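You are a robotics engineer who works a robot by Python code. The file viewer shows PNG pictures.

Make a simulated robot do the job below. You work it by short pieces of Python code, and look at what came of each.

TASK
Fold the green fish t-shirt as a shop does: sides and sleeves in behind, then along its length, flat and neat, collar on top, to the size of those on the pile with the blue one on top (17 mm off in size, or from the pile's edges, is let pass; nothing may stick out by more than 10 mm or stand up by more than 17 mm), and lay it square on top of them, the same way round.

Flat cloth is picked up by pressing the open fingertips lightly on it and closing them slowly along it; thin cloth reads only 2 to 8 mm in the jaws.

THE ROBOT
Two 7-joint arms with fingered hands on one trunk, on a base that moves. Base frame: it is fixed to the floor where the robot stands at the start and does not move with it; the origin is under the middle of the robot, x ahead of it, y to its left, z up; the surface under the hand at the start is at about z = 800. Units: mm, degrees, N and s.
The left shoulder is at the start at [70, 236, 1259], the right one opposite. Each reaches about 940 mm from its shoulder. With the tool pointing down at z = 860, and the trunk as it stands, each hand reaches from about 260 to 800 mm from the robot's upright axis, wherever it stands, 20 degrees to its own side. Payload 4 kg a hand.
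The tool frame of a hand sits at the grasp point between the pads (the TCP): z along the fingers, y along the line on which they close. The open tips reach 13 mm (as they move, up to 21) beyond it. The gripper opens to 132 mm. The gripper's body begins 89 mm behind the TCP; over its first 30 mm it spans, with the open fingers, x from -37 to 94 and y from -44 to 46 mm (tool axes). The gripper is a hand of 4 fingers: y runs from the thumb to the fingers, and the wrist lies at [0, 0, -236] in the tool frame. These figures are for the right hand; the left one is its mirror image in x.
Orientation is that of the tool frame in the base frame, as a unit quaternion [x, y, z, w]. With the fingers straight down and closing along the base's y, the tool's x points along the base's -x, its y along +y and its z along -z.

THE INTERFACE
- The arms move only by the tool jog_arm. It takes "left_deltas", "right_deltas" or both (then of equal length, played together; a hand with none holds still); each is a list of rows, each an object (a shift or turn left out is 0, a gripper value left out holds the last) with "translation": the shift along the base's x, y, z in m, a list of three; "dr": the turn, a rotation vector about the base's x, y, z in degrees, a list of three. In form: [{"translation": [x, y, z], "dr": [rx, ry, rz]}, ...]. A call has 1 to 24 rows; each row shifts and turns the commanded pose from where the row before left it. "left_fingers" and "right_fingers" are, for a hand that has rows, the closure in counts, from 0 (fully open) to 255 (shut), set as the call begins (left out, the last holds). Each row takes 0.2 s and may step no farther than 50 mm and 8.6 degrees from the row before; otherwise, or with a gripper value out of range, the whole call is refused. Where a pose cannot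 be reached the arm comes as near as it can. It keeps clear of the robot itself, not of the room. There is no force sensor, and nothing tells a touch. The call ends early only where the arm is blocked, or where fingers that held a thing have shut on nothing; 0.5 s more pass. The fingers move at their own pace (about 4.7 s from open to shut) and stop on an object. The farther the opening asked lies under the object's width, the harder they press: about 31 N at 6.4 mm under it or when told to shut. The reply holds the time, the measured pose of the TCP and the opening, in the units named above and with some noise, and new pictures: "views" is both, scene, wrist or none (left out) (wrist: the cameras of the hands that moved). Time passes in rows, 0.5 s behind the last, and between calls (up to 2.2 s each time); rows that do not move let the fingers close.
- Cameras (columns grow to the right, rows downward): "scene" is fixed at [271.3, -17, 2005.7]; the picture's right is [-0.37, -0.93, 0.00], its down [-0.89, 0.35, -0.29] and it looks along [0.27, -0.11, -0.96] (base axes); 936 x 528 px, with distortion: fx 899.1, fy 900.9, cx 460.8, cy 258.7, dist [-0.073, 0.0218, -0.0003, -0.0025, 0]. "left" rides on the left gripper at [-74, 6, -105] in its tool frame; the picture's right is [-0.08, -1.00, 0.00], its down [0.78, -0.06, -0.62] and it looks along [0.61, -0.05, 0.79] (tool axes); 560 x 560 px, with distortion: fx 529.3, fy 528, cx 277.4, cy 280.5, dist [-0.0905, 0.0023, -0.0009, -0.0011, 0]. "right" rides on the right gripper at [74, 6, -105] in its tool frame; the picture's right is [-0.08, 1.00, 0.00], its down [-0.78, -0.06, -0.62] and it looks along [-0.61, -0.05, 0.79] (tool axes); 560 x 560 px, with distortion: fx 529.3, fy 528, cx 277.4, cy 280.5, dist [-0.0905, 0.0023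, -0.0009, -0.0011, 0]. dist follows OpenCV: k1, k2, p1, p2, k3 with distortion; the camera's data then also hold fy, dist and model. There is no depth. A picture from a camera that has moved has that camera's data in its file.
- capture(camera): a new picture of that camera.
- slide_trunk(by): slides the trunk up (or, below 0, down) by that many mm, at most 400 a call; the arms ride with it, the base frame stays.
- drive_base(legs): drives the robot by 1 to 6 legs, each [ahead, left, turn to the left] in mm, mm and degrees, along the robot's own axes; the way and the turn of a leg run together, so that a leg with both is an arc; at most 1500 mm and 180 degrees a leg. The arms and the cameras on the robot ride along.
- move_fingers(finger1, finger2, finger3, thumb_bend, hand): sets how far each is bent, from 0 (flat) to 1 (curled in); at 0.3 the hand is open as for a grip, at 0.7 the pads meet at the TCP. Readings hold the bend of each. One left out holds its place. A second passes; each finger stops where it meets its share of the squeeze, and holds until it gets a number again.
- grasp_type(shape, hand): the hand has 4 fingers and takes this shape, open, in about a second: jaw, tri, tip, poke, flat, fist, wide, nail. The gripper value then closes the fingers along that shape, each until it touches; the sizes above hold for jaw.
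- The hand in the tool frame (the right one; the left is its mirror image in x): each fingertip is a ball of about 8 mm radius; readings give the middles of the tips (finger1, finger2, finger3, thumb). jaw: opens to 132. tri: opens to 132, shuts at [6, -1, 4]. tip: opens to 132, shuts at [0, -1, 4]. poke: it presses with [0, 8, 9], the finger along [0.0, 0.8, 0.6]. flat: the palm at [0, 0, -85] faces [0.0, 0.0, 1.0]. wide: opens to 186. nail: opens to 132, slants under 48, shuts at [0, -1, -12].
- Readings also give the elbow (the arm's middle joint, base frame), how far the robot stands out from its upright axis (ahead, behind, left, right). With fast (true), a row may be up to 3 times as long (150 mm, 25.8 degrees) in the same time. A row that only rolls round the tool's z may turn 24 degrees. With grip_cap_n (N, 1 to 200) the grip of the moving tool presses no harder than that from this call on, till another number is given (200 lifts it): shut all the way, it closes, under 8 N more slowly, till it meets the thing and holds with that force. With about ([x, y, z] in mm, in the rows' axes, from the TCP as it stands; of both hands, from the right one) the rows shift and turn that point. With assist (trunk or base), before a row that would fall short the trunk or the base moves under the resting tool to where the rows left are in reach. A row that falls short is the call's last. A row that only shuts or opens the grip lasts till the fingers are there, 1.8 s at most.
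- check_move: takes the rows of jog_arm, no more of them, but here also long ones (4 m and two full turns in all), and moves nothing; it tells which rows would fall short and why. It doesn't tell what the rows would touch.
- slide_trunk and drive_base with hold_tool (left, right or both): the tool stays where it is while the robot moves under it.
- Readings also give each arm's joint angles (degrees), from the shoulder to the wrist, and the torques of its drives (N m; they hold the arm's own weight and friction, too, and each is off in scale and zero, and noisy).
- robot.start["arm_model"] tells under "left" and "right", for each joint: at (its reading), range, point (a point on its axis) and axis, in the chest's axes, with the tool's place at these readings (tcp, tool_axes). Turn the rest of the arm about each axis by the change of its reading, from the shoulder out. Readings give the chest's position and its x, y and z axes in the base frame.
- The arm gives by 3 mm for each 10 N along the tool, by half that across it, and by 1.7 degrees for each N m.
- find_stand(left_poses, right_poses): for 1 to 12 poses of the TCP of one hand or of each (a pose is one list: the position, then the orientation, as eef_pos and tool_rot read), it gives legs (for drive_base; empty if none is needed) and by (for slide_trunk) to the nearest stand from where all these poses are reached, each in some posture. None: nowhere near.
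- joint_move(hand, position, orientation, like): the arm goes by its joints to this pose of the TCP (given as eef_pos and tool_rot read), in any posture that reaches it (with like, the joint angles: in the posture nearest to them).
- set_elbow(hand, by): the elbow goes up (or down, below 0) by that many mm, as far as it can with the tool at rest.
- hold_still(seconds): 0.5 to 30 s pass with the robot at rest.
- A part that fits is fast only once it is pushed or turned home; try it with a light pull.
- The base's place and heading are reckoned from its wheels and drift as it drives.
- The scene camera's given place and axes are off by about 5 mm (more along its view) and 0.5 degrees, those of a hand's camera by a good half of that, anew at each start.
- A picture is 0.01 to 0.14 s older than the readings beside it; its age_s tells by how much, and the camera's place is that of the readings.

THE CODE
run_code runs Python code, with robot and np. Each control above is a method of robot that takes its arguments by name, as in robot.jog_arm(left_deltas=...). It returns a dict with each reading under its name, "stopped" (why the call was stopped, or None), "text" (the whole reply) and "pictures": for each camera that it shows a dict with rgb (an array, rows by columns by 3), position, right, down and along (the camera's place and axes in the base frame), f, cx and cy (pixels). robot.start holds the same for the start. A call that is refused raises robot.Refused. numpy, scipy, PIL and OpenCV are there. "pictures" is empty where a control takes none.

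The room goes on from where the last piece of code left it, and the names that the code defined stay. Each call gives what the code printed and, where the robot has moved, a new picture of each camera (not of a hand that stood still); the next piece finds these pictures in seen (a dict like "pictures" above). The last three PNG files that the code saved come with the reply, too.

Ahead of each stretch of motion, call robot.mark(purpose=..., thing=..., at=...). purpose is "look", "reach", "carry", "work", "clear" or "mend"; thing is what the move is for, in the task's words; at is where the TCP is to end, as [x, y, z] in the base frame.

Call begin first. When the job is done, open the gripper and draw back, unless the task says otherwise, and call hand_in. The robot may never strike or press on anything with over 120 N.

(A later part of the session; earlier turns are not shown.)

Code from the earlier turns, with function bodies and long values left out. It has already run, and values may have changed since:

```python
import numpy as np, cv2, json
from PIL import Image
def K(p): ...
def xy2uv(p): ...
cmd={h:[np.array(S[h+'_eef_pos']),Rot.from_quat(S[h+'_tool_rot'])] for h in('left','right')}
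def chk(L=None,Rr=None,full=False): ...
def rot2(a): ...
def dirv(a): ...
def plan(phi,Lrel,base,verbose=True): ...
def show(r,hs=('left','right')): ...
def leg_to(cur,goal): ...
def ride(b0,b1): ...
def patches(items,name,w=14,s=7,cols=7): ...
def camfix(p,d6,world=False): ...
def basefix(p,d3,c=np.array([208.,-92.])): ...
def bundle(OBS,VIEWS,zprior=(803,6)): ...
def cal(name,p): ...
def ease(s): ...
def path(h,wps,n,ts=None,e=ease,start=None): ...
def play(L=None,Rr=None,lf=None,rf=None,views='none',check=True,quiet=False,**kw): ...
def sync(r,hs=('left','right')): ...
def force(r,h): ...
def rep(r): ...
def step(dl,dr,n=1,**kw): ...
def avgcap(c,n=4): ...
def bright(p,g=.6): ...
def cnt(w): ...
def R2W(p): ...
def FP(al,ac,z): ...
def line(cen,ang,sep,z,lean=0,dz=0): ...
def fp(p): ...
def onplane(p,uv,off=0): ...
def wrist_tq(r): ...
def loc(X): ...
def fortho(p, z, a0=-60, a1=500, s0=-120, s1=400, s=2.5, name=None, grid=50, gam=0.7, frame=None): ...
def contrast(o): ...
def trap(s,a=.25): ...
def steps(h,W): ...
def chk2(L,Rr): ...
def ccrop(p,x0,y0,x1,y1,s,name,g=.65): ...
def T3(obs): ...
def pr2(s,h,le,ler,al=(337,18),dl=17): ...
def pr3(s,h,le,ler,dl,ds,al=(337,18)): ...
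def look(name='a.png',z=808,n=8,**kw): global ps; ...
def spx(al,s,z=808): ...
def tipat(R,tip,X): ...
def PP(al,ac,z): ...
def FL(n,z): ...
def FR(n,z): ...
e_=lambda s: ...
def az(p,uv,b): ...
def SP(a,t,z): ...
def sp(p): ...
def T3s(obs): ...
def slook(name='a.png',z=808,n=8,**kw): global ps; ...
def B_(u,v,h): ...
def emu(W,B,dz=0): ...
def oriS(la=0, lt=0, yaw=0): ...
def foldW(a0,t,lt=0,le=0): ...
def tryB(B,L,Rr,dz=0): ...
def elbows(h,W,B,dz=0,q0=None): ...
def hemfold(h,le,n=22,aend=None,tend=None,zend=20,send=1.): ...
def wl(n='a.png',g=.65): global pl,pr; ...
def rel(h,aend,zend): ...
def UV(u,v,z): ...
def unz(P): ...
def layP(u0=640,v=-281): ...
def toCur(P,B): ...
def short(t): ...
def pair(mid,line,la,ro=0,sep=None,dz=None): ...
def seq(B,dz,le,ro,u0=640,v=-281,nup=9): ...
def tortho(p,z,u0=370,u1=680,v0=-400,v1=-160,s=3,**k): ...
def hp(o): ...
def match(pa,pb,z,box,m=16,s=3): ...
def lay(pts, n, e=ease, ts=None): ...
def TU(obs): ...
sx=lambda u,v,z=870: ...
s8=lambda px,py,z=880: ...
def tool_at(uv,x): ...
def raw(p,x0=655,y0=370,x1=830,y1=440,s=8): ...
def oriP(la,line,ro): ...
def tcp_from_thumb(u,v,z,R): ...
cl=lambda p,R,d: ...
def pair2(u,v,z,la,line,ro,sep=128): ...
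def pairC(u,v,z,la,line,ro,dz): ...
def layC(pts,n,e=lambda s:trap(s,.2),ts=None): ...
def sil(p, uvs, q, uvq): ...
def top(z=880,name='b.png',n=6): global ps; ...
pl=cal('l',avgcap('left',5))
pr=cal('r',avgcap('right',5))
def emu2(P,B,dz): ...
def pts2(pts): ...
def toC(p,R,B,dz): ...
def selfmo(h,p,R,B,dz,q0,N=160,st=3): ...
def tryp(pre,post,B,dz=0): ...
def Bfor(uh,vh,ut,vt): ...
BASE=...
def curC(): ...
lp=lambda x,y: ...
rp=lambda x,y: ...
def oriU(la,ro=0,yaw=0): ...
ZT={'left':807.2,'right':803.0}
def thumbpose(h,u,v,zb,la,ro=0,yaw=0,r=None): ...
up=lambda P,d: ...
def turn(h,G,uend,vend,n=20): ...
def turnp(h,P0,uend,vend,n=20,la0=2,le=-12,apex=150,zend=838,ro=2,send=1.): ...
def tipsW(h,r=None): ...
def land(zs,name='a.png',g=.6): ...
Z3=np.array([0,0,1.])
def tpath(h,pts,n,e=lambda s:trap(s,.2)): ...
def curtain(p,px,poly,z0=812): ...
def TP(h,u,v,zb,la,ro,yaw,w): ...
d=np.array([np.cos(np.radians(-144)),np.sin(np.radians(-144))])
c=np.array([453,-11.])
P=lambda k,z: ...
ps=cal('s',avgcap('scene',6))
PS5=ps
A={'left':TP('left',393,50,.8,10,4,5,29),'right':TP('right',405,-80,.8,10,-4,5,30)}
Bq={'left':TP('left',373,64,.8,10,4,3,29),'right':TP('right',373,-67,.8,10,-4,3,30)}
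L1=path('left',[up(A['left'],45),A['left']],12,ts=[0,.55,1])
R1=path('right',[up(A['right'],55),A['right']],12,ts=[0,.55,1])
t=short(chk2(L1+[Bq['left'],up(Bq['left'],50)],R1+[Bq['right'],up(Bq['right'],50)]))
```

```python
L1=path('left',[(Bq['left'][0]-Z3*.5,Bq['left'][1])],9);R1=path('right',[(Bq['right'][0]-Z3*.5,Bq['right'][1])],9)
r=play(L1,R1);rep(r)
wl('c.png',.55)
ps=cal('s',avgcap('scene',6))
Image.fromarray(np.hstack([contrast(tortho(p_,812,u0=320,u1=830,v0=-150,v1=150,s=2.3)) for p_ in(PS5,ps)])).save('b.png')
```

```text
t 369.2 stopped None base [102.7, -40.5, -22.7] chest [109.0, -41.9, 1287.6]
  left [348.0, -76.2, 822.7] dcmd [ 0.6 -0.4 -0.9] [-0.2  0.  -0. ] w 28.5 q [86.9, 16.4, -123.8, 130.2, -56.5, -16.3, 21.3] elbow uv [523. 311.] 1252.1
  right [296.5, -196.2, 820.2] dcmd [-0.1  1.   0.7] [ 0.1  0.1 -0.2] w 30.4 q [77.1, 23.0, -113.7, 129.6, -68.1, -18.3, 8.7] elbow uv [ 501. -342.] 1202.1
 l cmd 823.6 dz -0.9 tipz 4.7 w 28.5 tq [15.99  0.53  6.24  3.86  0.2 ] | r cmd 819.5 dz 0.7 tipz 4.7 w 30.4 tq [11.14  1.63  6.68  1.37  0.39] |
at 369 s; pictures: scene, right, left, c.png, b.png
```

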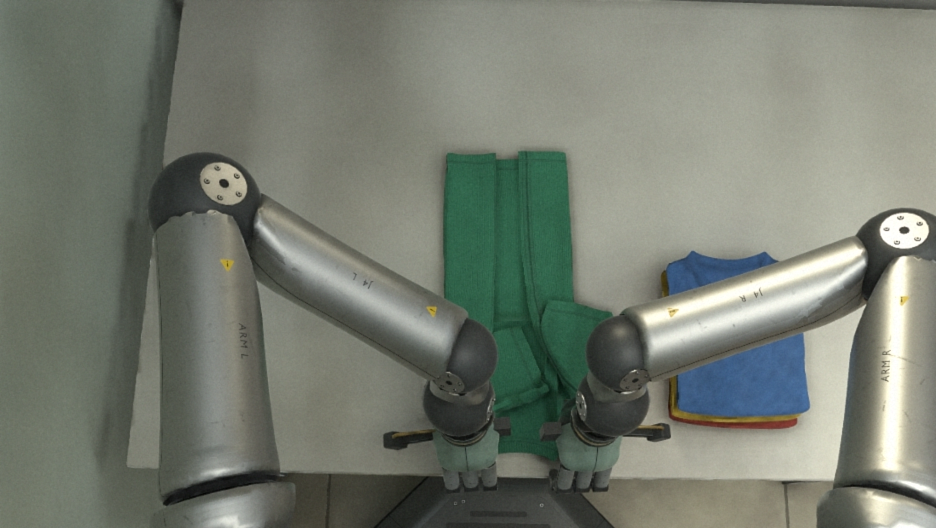

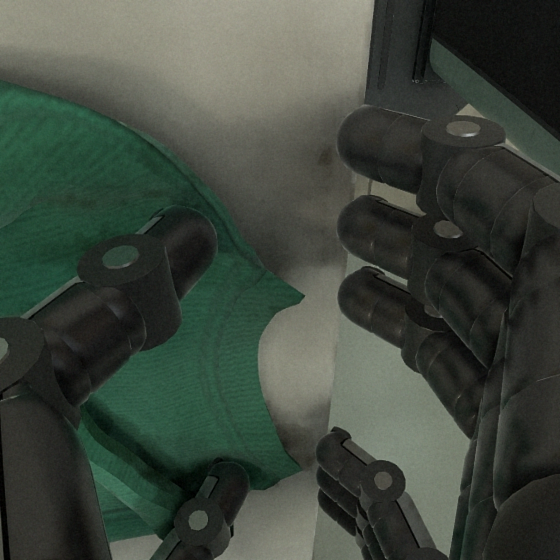

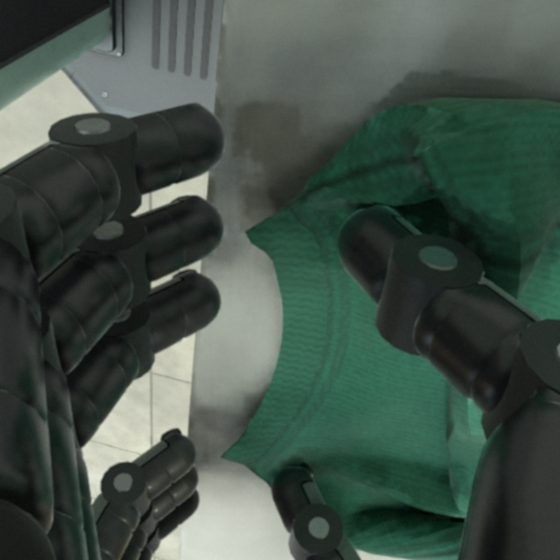

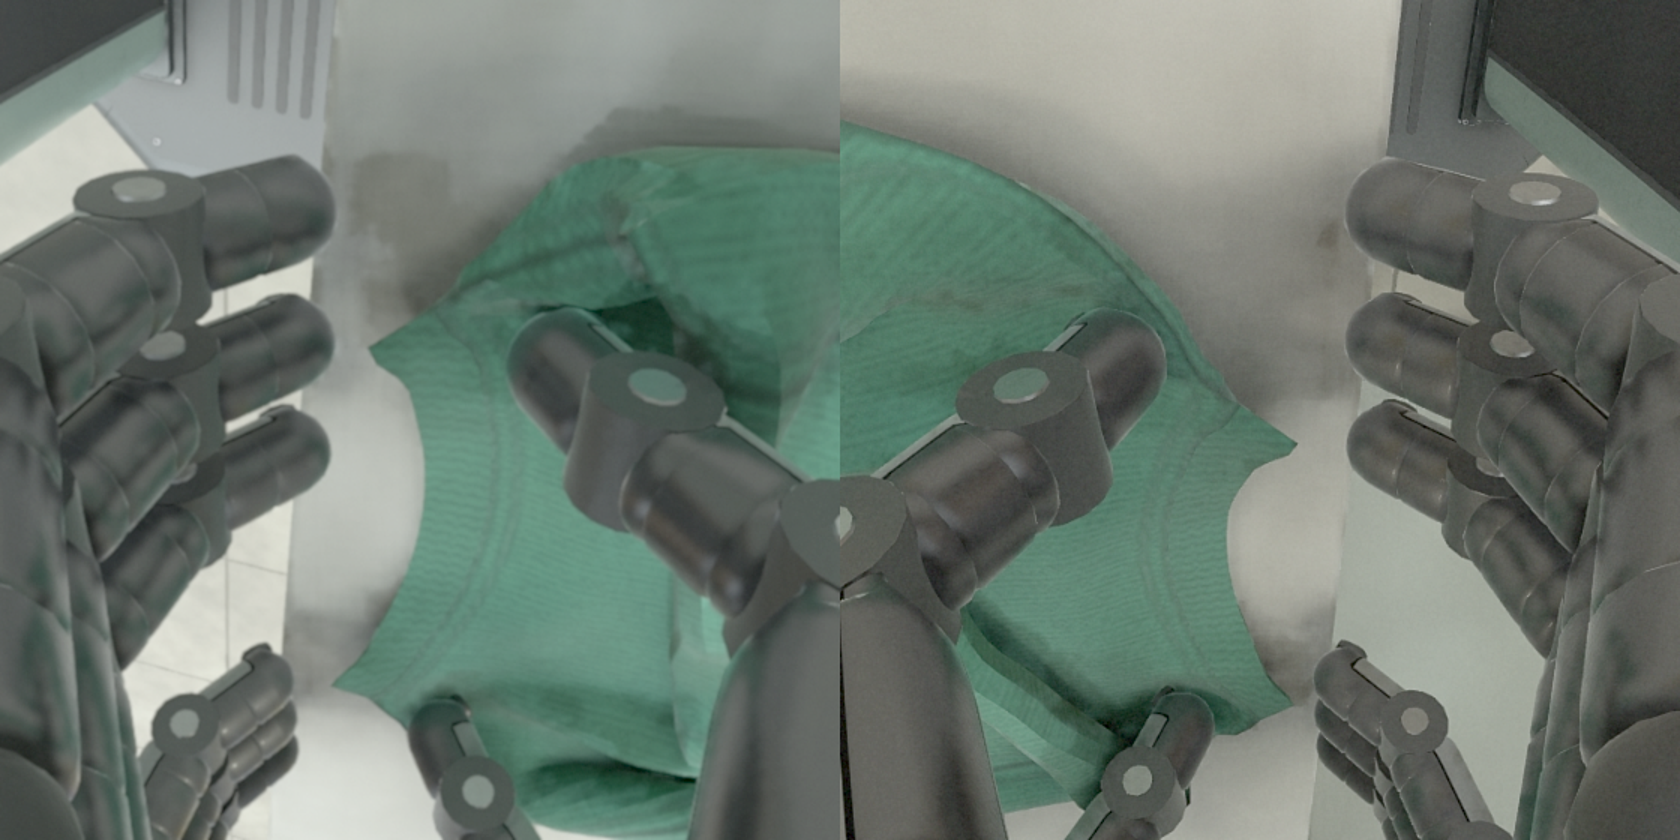

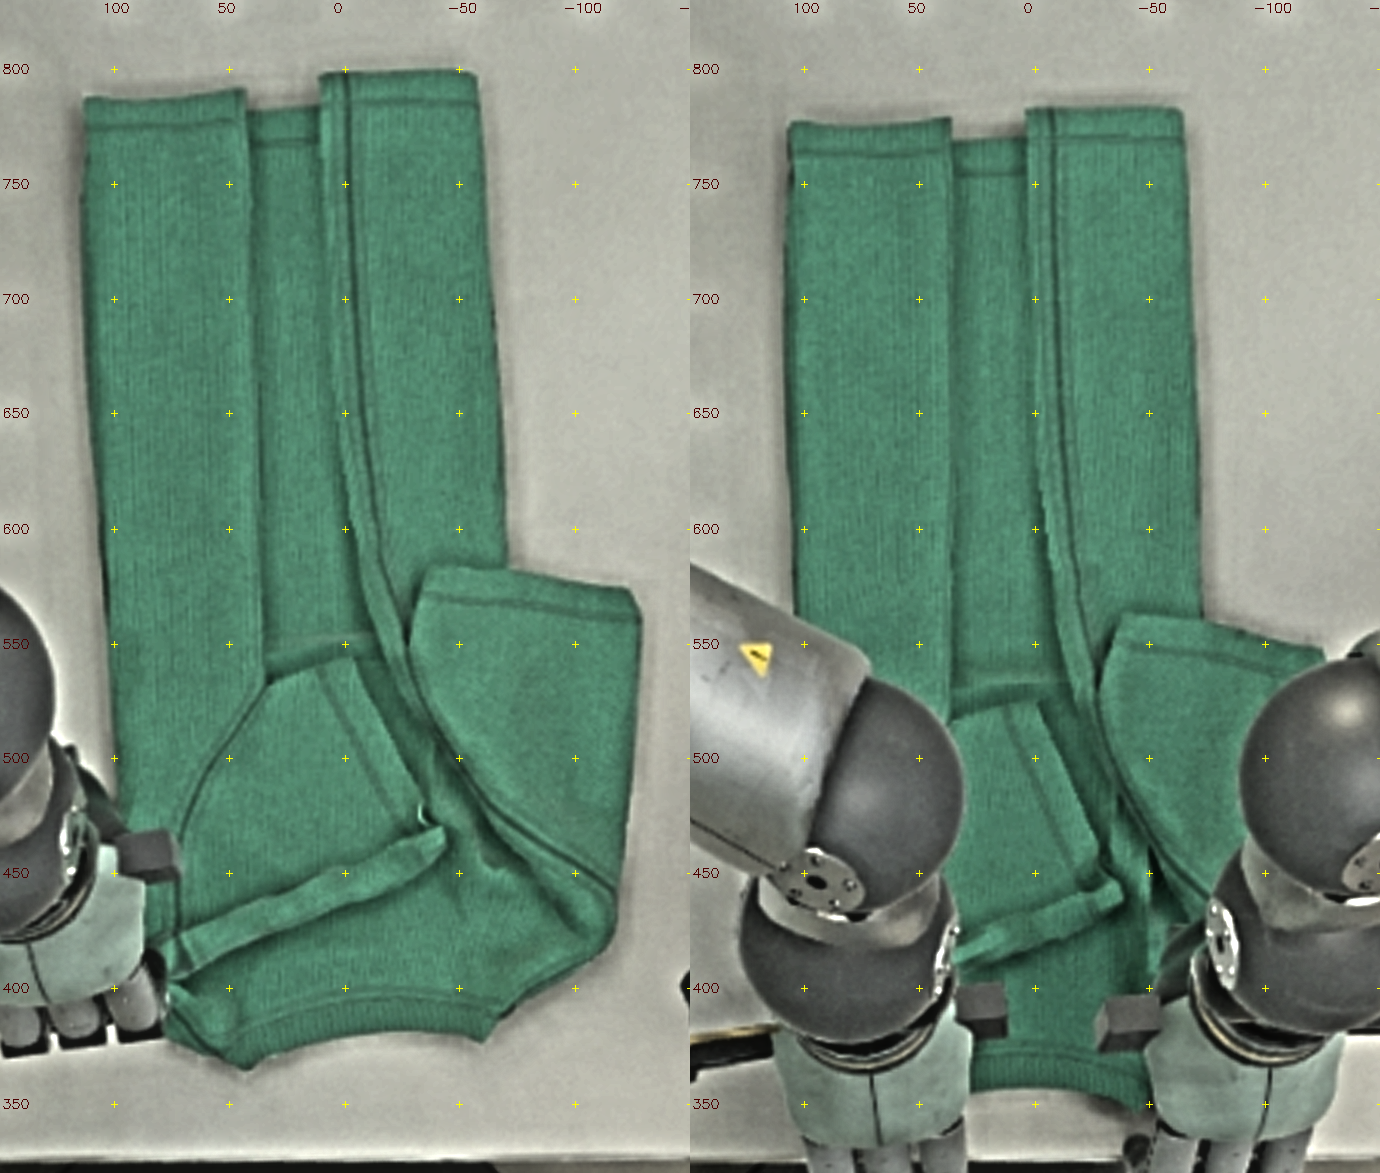

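```python
L1=path('left',[up(cmd['left'],22),(UV(375,95,875),oriU(5,7,3)),(UV(415,145,880),oriU(0,12,3))],10)
R1=path('right',[up(cmd['right'],24),(UV(400,-100,885),oriU(5,-6,0)),(UV(490,-150,893),oriU(0,-8,-10))],10)
print(steps('left',L1),steps('right',R1),short(chk2(L1,R1)),[e[0] for e in elbows('left',L1[1::4],BASE,30)])
robot.mark(purpose='mend',thing='green fish t-shirt',at=R1[-1][0].tolist())
r=play(L1,R1)
wl('c.png',.55)
ps=cal('s',avgcap('scene',8));PS6=ps;PL6=pl;PR6=pr
Image.fromarray(contrast(tortho(ps,815,u0=310,u1=630,v0=-170,v1=170,s=3.4))).save('b.png')
```

```text
(23, np.float64(3.1)) (32, np.float64(3.0)) every row is in reach [[517.0, 325.0], [487.0, 408.0], [430.0, 484.0]]
t 372.4 stopped None base [102.7, -40.5, -22.7] chest [109.2, -41.3, 1290.7]
  left [438.9, -25.7, 879.2] dcmd [ 0.  -0.8 -0.8] [ 0.3 -0.2 -0. ] w 28.0 q [93.7, 46.0, -122.2, 141.1, -55.8, -21.4, 0.3] elbow uv [445. 469.] 1290.8
  right [394.9, -325.3, 892.5] dcmd [-0.4  0.8 -0.5] [-0.2  0.3 -0.1] w 30.7 q [88.8, 45.7, -107.6, 129.8, -68.3, -12.5, -0.5] elbow uv [ 444. -461.] 1276.0
at 372 s; pictures: scene, right, left, c.png, b.png
```

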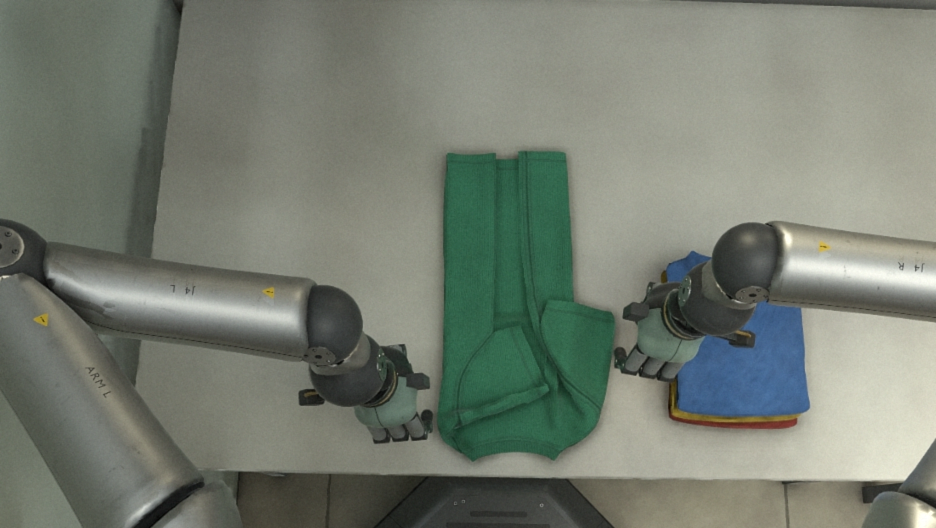

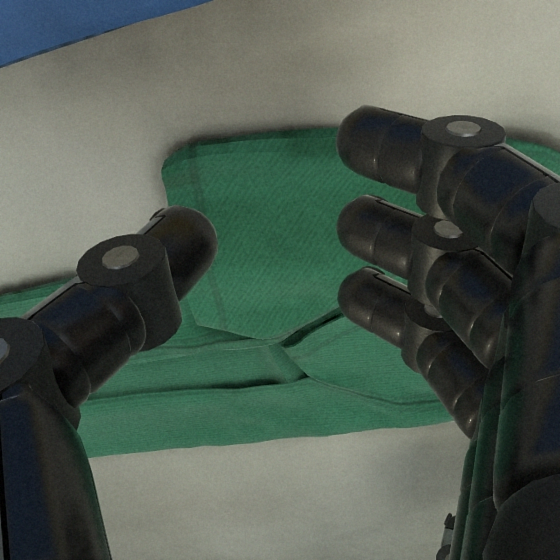

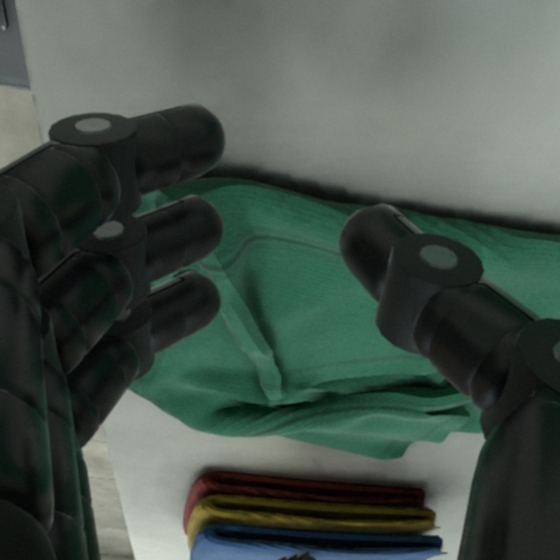

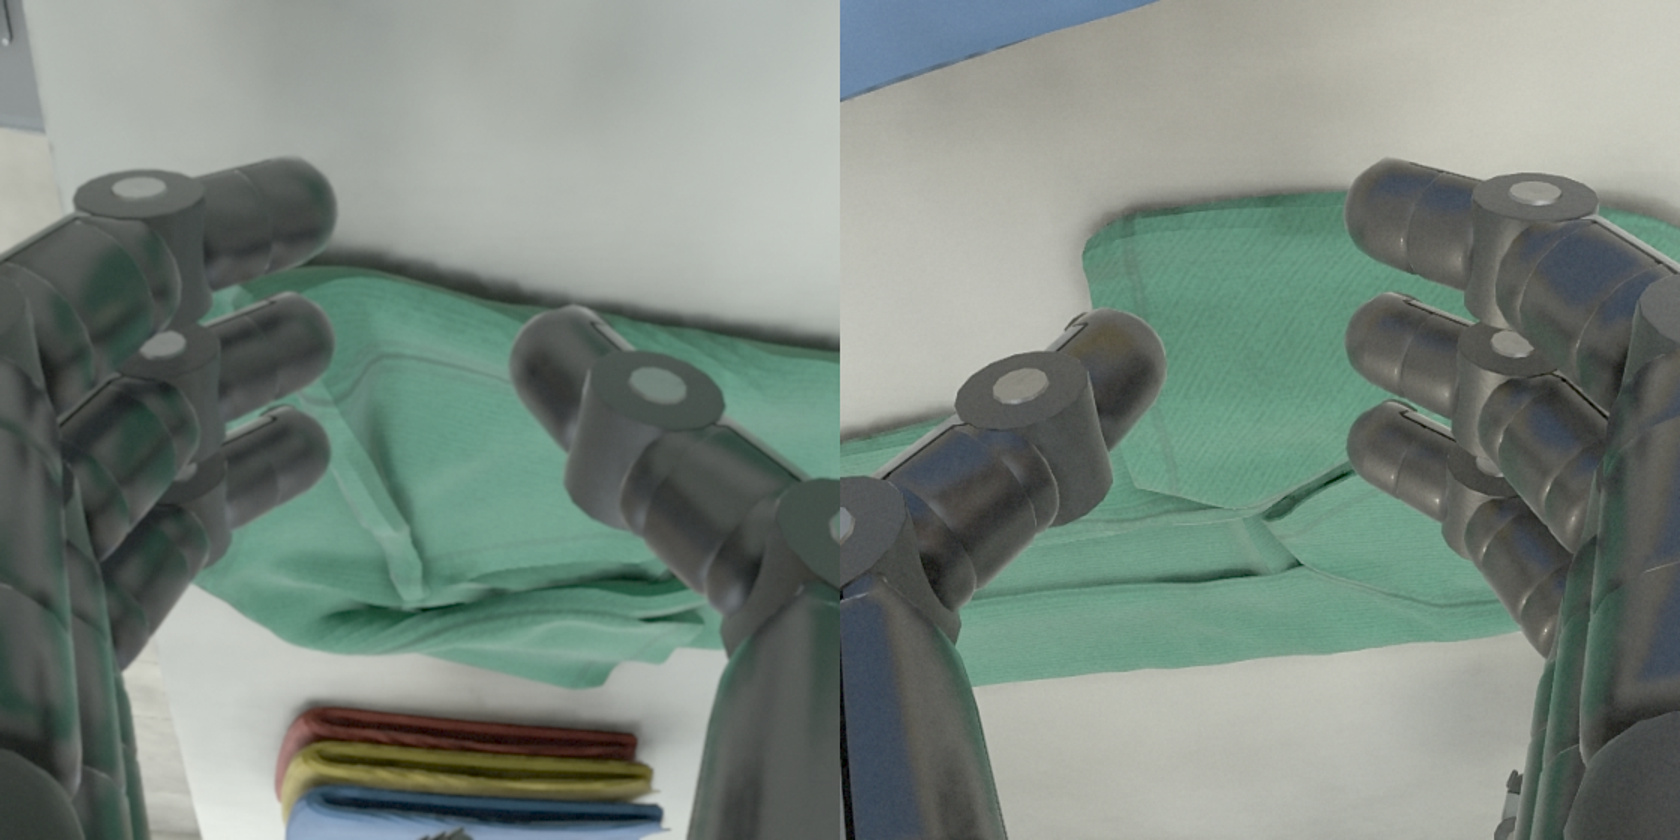

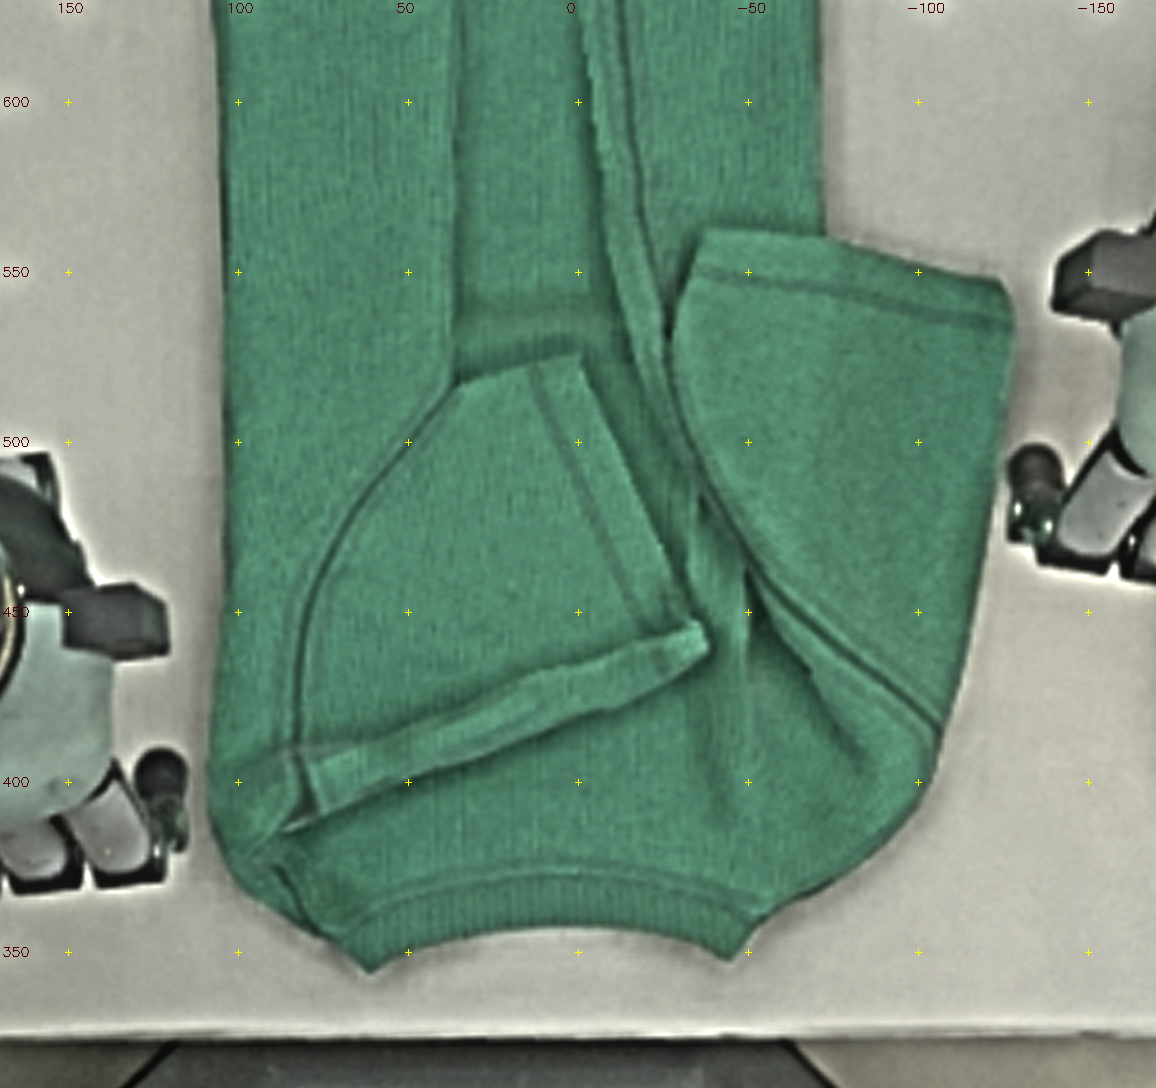

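```python
print('cuff end',TU([(pl,lp(412,602)),(ps,sx(441,-38,815))]),'shoulder',TU([(pl,lp(305,398)),(ps,sx(390,77,815))]),'armpit',TU([(pr,rp(1299,563)),(ps,sx(517,36,815))]))
print('R cuff corner',TU([(pr,rp(1088,243)),(ps,sx(546,-125,815))]),TU([(pl,lp(603,685)),(ps,sx(546,-125,815))]))
Rg=oriU(-2,0,21);G=(UV(419.5,14,807.2+10+13),Rg)
L1=path('left',[(UV(412,60,885),oriU(-1,4,14)),up(G,24)],11)
print(steps('left',L1),short(chk2(L1+[G,up(G,50),(UV(419,-12,836),oriU(-4,-8,24))],None)))
robot.mark(purpose='mend',thing='green fish t-shirt',at=G[0].tolist())
r=play(L1,None,lf=cnt(30))
wl('c.png',.55);land({'left':(828,817),'right':(808,)})
```

```text
cuff end ([439.6, -37.0], np.float64(825.2), [0.1, 0.1]) shoulder ([391.8, 76.6], np.float64(828.0), [3.3, 3.3]) armpit ([517.7, 35.7], np.float64(806.9), [1.0, 1.0])
R cuff corner ([546.5, -126.5], np.float64(803.2), [2.3, 2.3]) ([546.2, -124.6], np.float64(816.4), [0.6, 0.6])
(18, np.float64(3.0)) every row is in reach
t 375.1 stopped None base [102.7, -40.5, -22.7] chest [108.9, -42.6, 1287.4]
  left [392.4, -148.5, 853.8] dcmd [-0.5 -0.9 -0.4] [0.2 0.3 0. ] w 29.4 q [90.3, 4.8, -115.3, 123.1, -69.7, -14.6, 48.5] elbow uv [533. 238.] 1276.0
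  right [394.7, -325.8, 892.2] dcmd [-0.6  0.3 -0.8] [-0.1  0.2  0. ] w 30.7 q [89.2, 45.8, -107.4, 130.1, -68.6, -12.1, -0.1] elbow uv [ 444. -461.] 1274.9
at 375 s; pictures: scene, left, c.png, a.png
```

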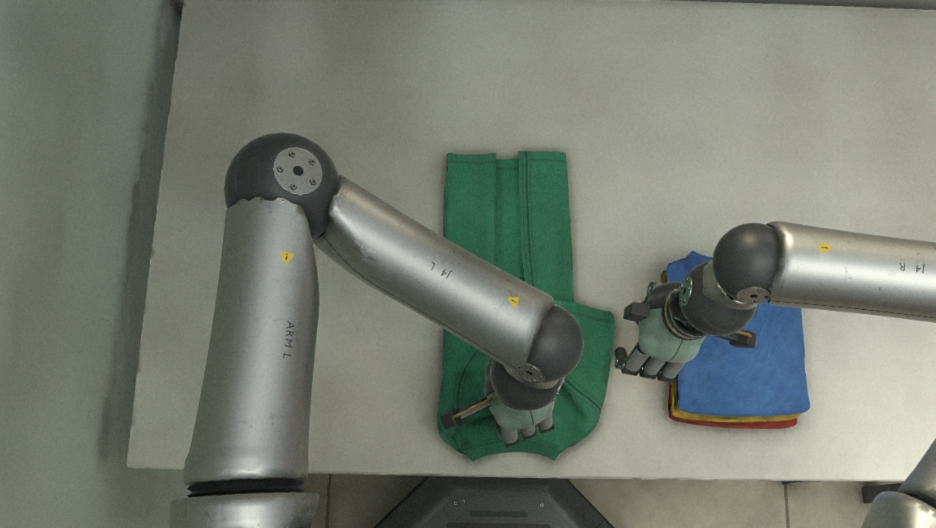

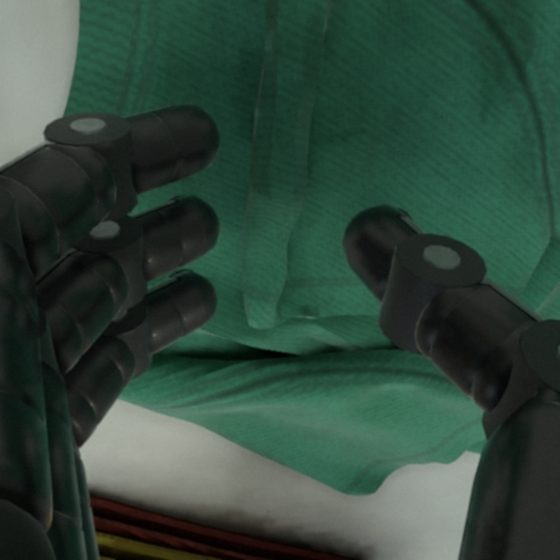

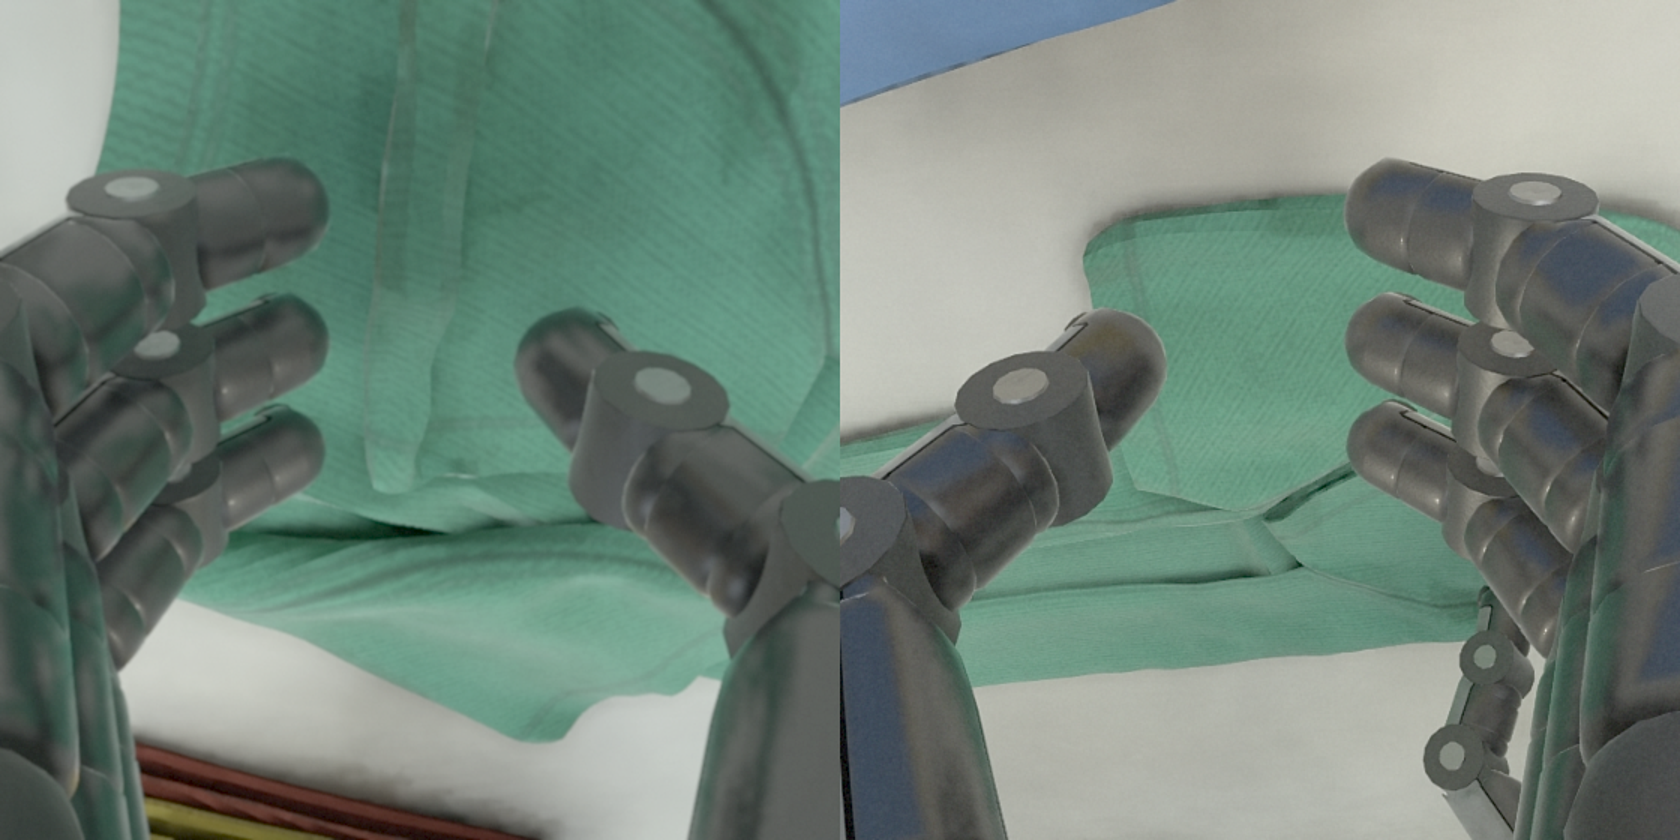

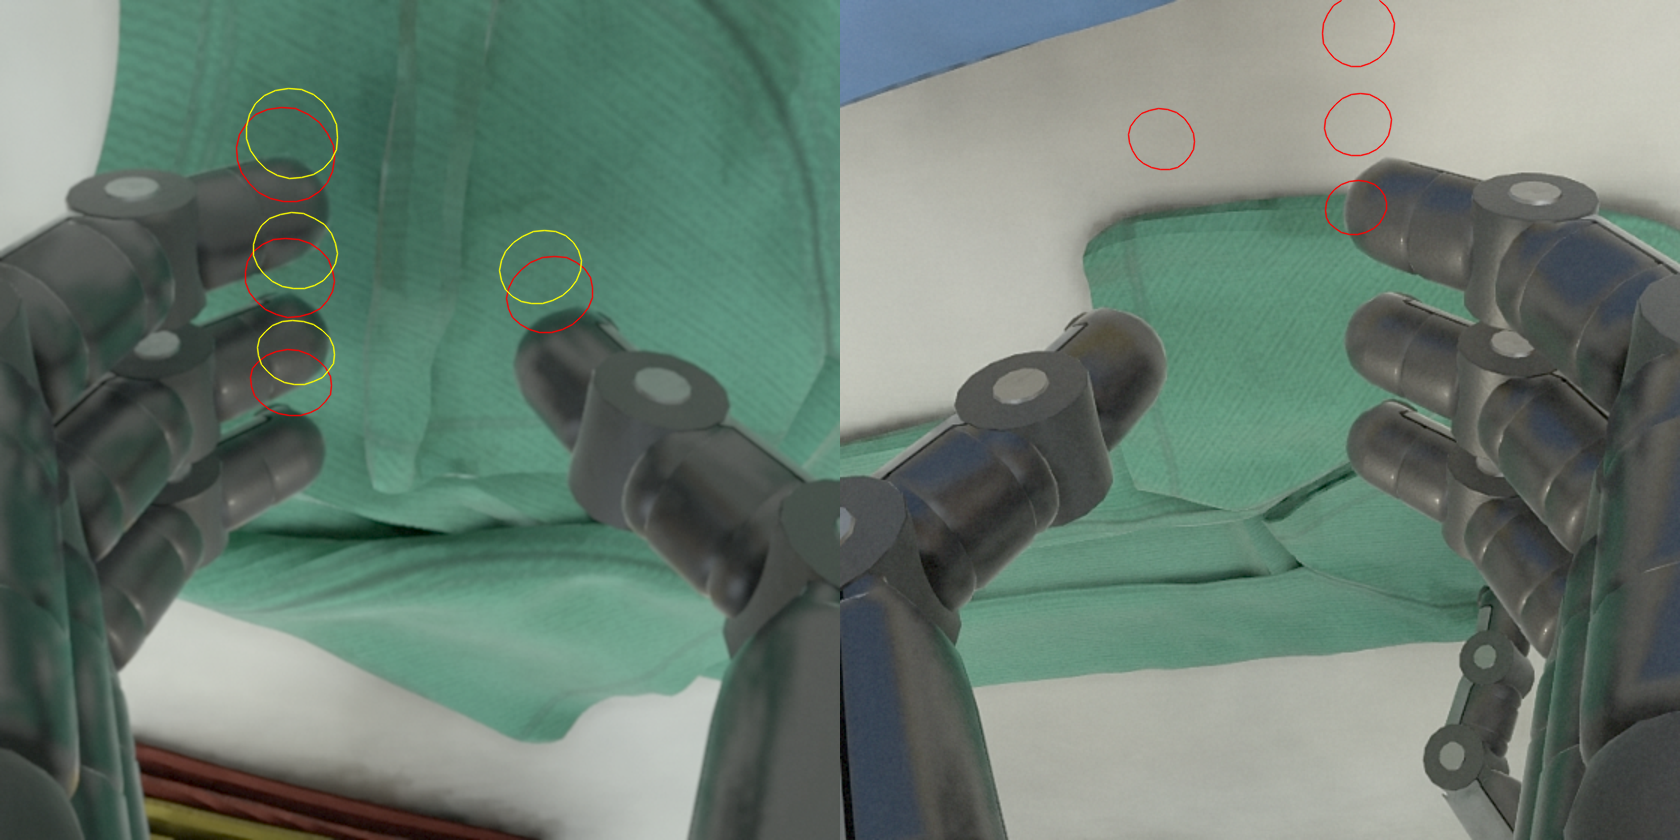

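```python
G=(UV(420,14,827.2),oriU(-1,0,21))
r=play(path('left',[G],6),None,quiet=True)
print([(xy2uv(T).round(1).tolist(),round(T[2]-8-ZT['left'],1)) for T in tipsW('left')])
wl('a.png',.55)
Lc=[(G[0]+Z3*z,G[1]) for z in(0,0,0,.5,1.5,2.5,3,3)]
r=play(Lc,None,lf=255,check=False,quiet=True);print(r['left_fingertips'],r['left_gripper_width'])
if not r['stopped']:
    r=play(path('left',[(UV(420,16,862),oriU(-1,-6,21))],6),None)
wl('c.png',.55)
```

```text
[([390.1, 25.7], np.float64(6.1)), ([399.0, 4.9], np.float64(5.9)), ([407.6, -16.6], np.float64(5.8)), ([443.3, 22.5], np.float64(7.2))]
[[-22.0, -4.8, 2.5], [0.3, 11.8, 7.1], [22.9, -2.3, 1.9], [0.1, -5.2, 2.5]] 0.0
t 382.7 stopped None base [102.7, -40.5, -22.7] chest [108.7, -43.0, 1287.4]
  left [394.1, -146.5, 861.0] dcmd [-0.1 -0.6 -1. ] [ 0.1 -0.1 -0.1] w 0.0 q [93.5, 0.9, -116.2, 119.6, -70.1, -5.8, 48.8] elbow uv [531. 215.] 1295.1
  right [394.5, -326.1, 892.3] dcmd [-0.8 -0.  -0.7] [-0.1  0.2 -0.1] w 30.7 q [90.1, 45.6, -108.4, 130.2, -67.8, -11.9, 0.0] elbow uv [ 445. -461.] 1278.0
at 383 s; pictures: scene, left, a.png, c.png
```

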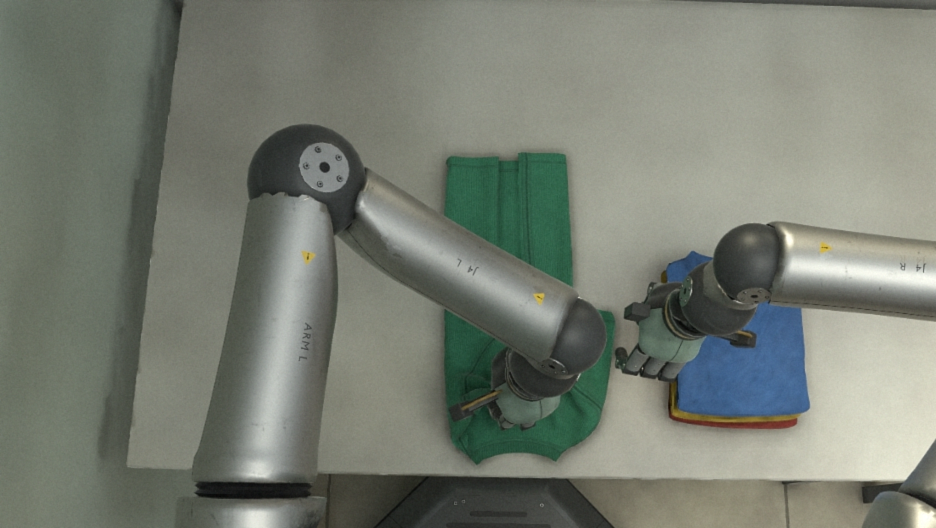

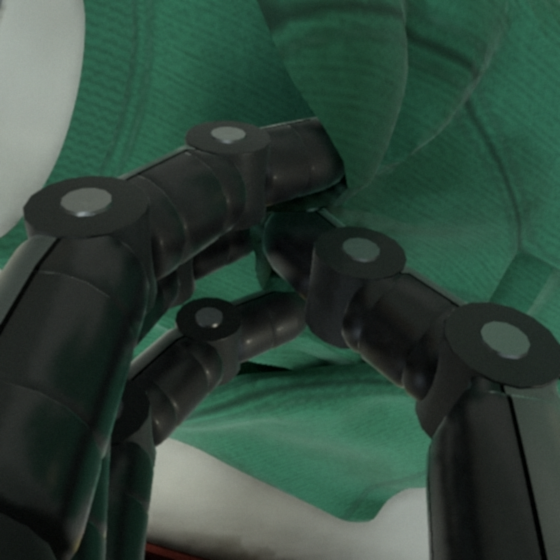

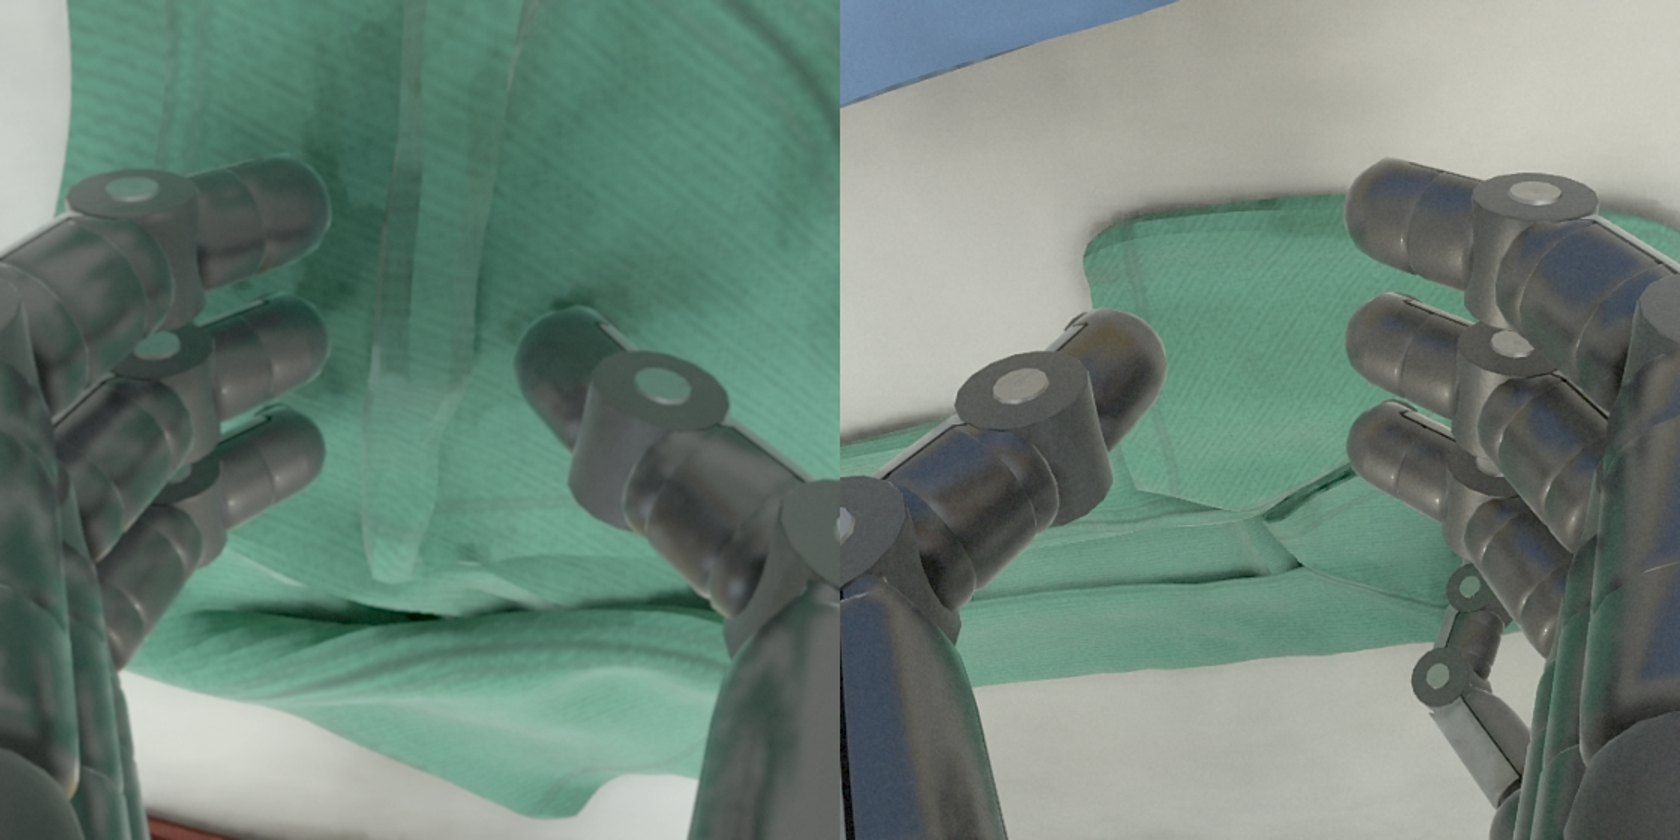

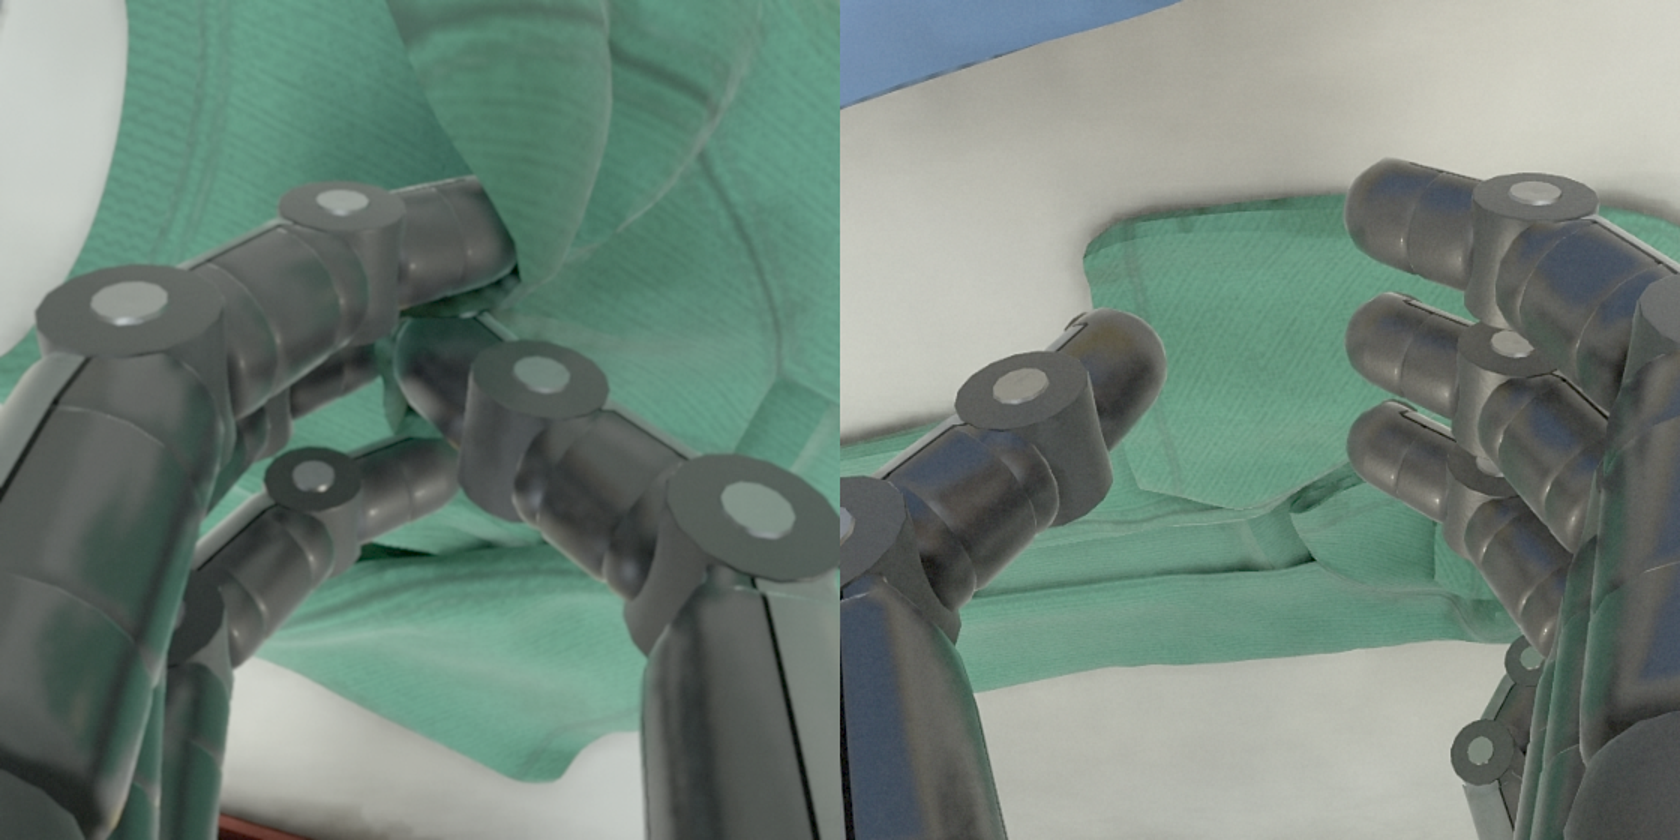

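```python
L1=path('left',[(UV(419,5,852),oriU(-2,-6,22)),(UV(417,-5,832),oriU(-4,-3,24))],7)
print(steps('left',L1),short(chk2(L1,None)))
r=play(L1,None)
wl('c.png',.55)
ps=cal('s',avgcap('scene',6))
Image.fromarray(contrast(tortho(ps,815,u0=310,u1=630,v0=-170,v1=170,s=3.2))).save('b.png')
```

```text
(8, np.float64(1.4)) every row is in reach
t 384.6 stopped None base [102.7, -40.5, -22.7] chest [108.7, -42.9, 1287.4]
  left [382.8, -164.5, 831.5] dcmd [-0.5 -0.3 -0.5] [ 0.1  0.2 -0.3] w 0.0 q [89.6, -3.2, -118.6, 116.6, -69.2, -12.9, 53.5] elbow uv [528. 190.] 1270.1
  right [394.7, -325.9, 892.2] dcmd [-0.6  0.2 -0.8] [-0.1  0.2 -0.1] w 30.7 q [90.1, 45.6, -108.4, 130.2, -67.8, -11.9, 0.0] elbow uv [ 445. -461.] 1278.0
at 385 s; pictures: scene, left, c.png, b.png
```

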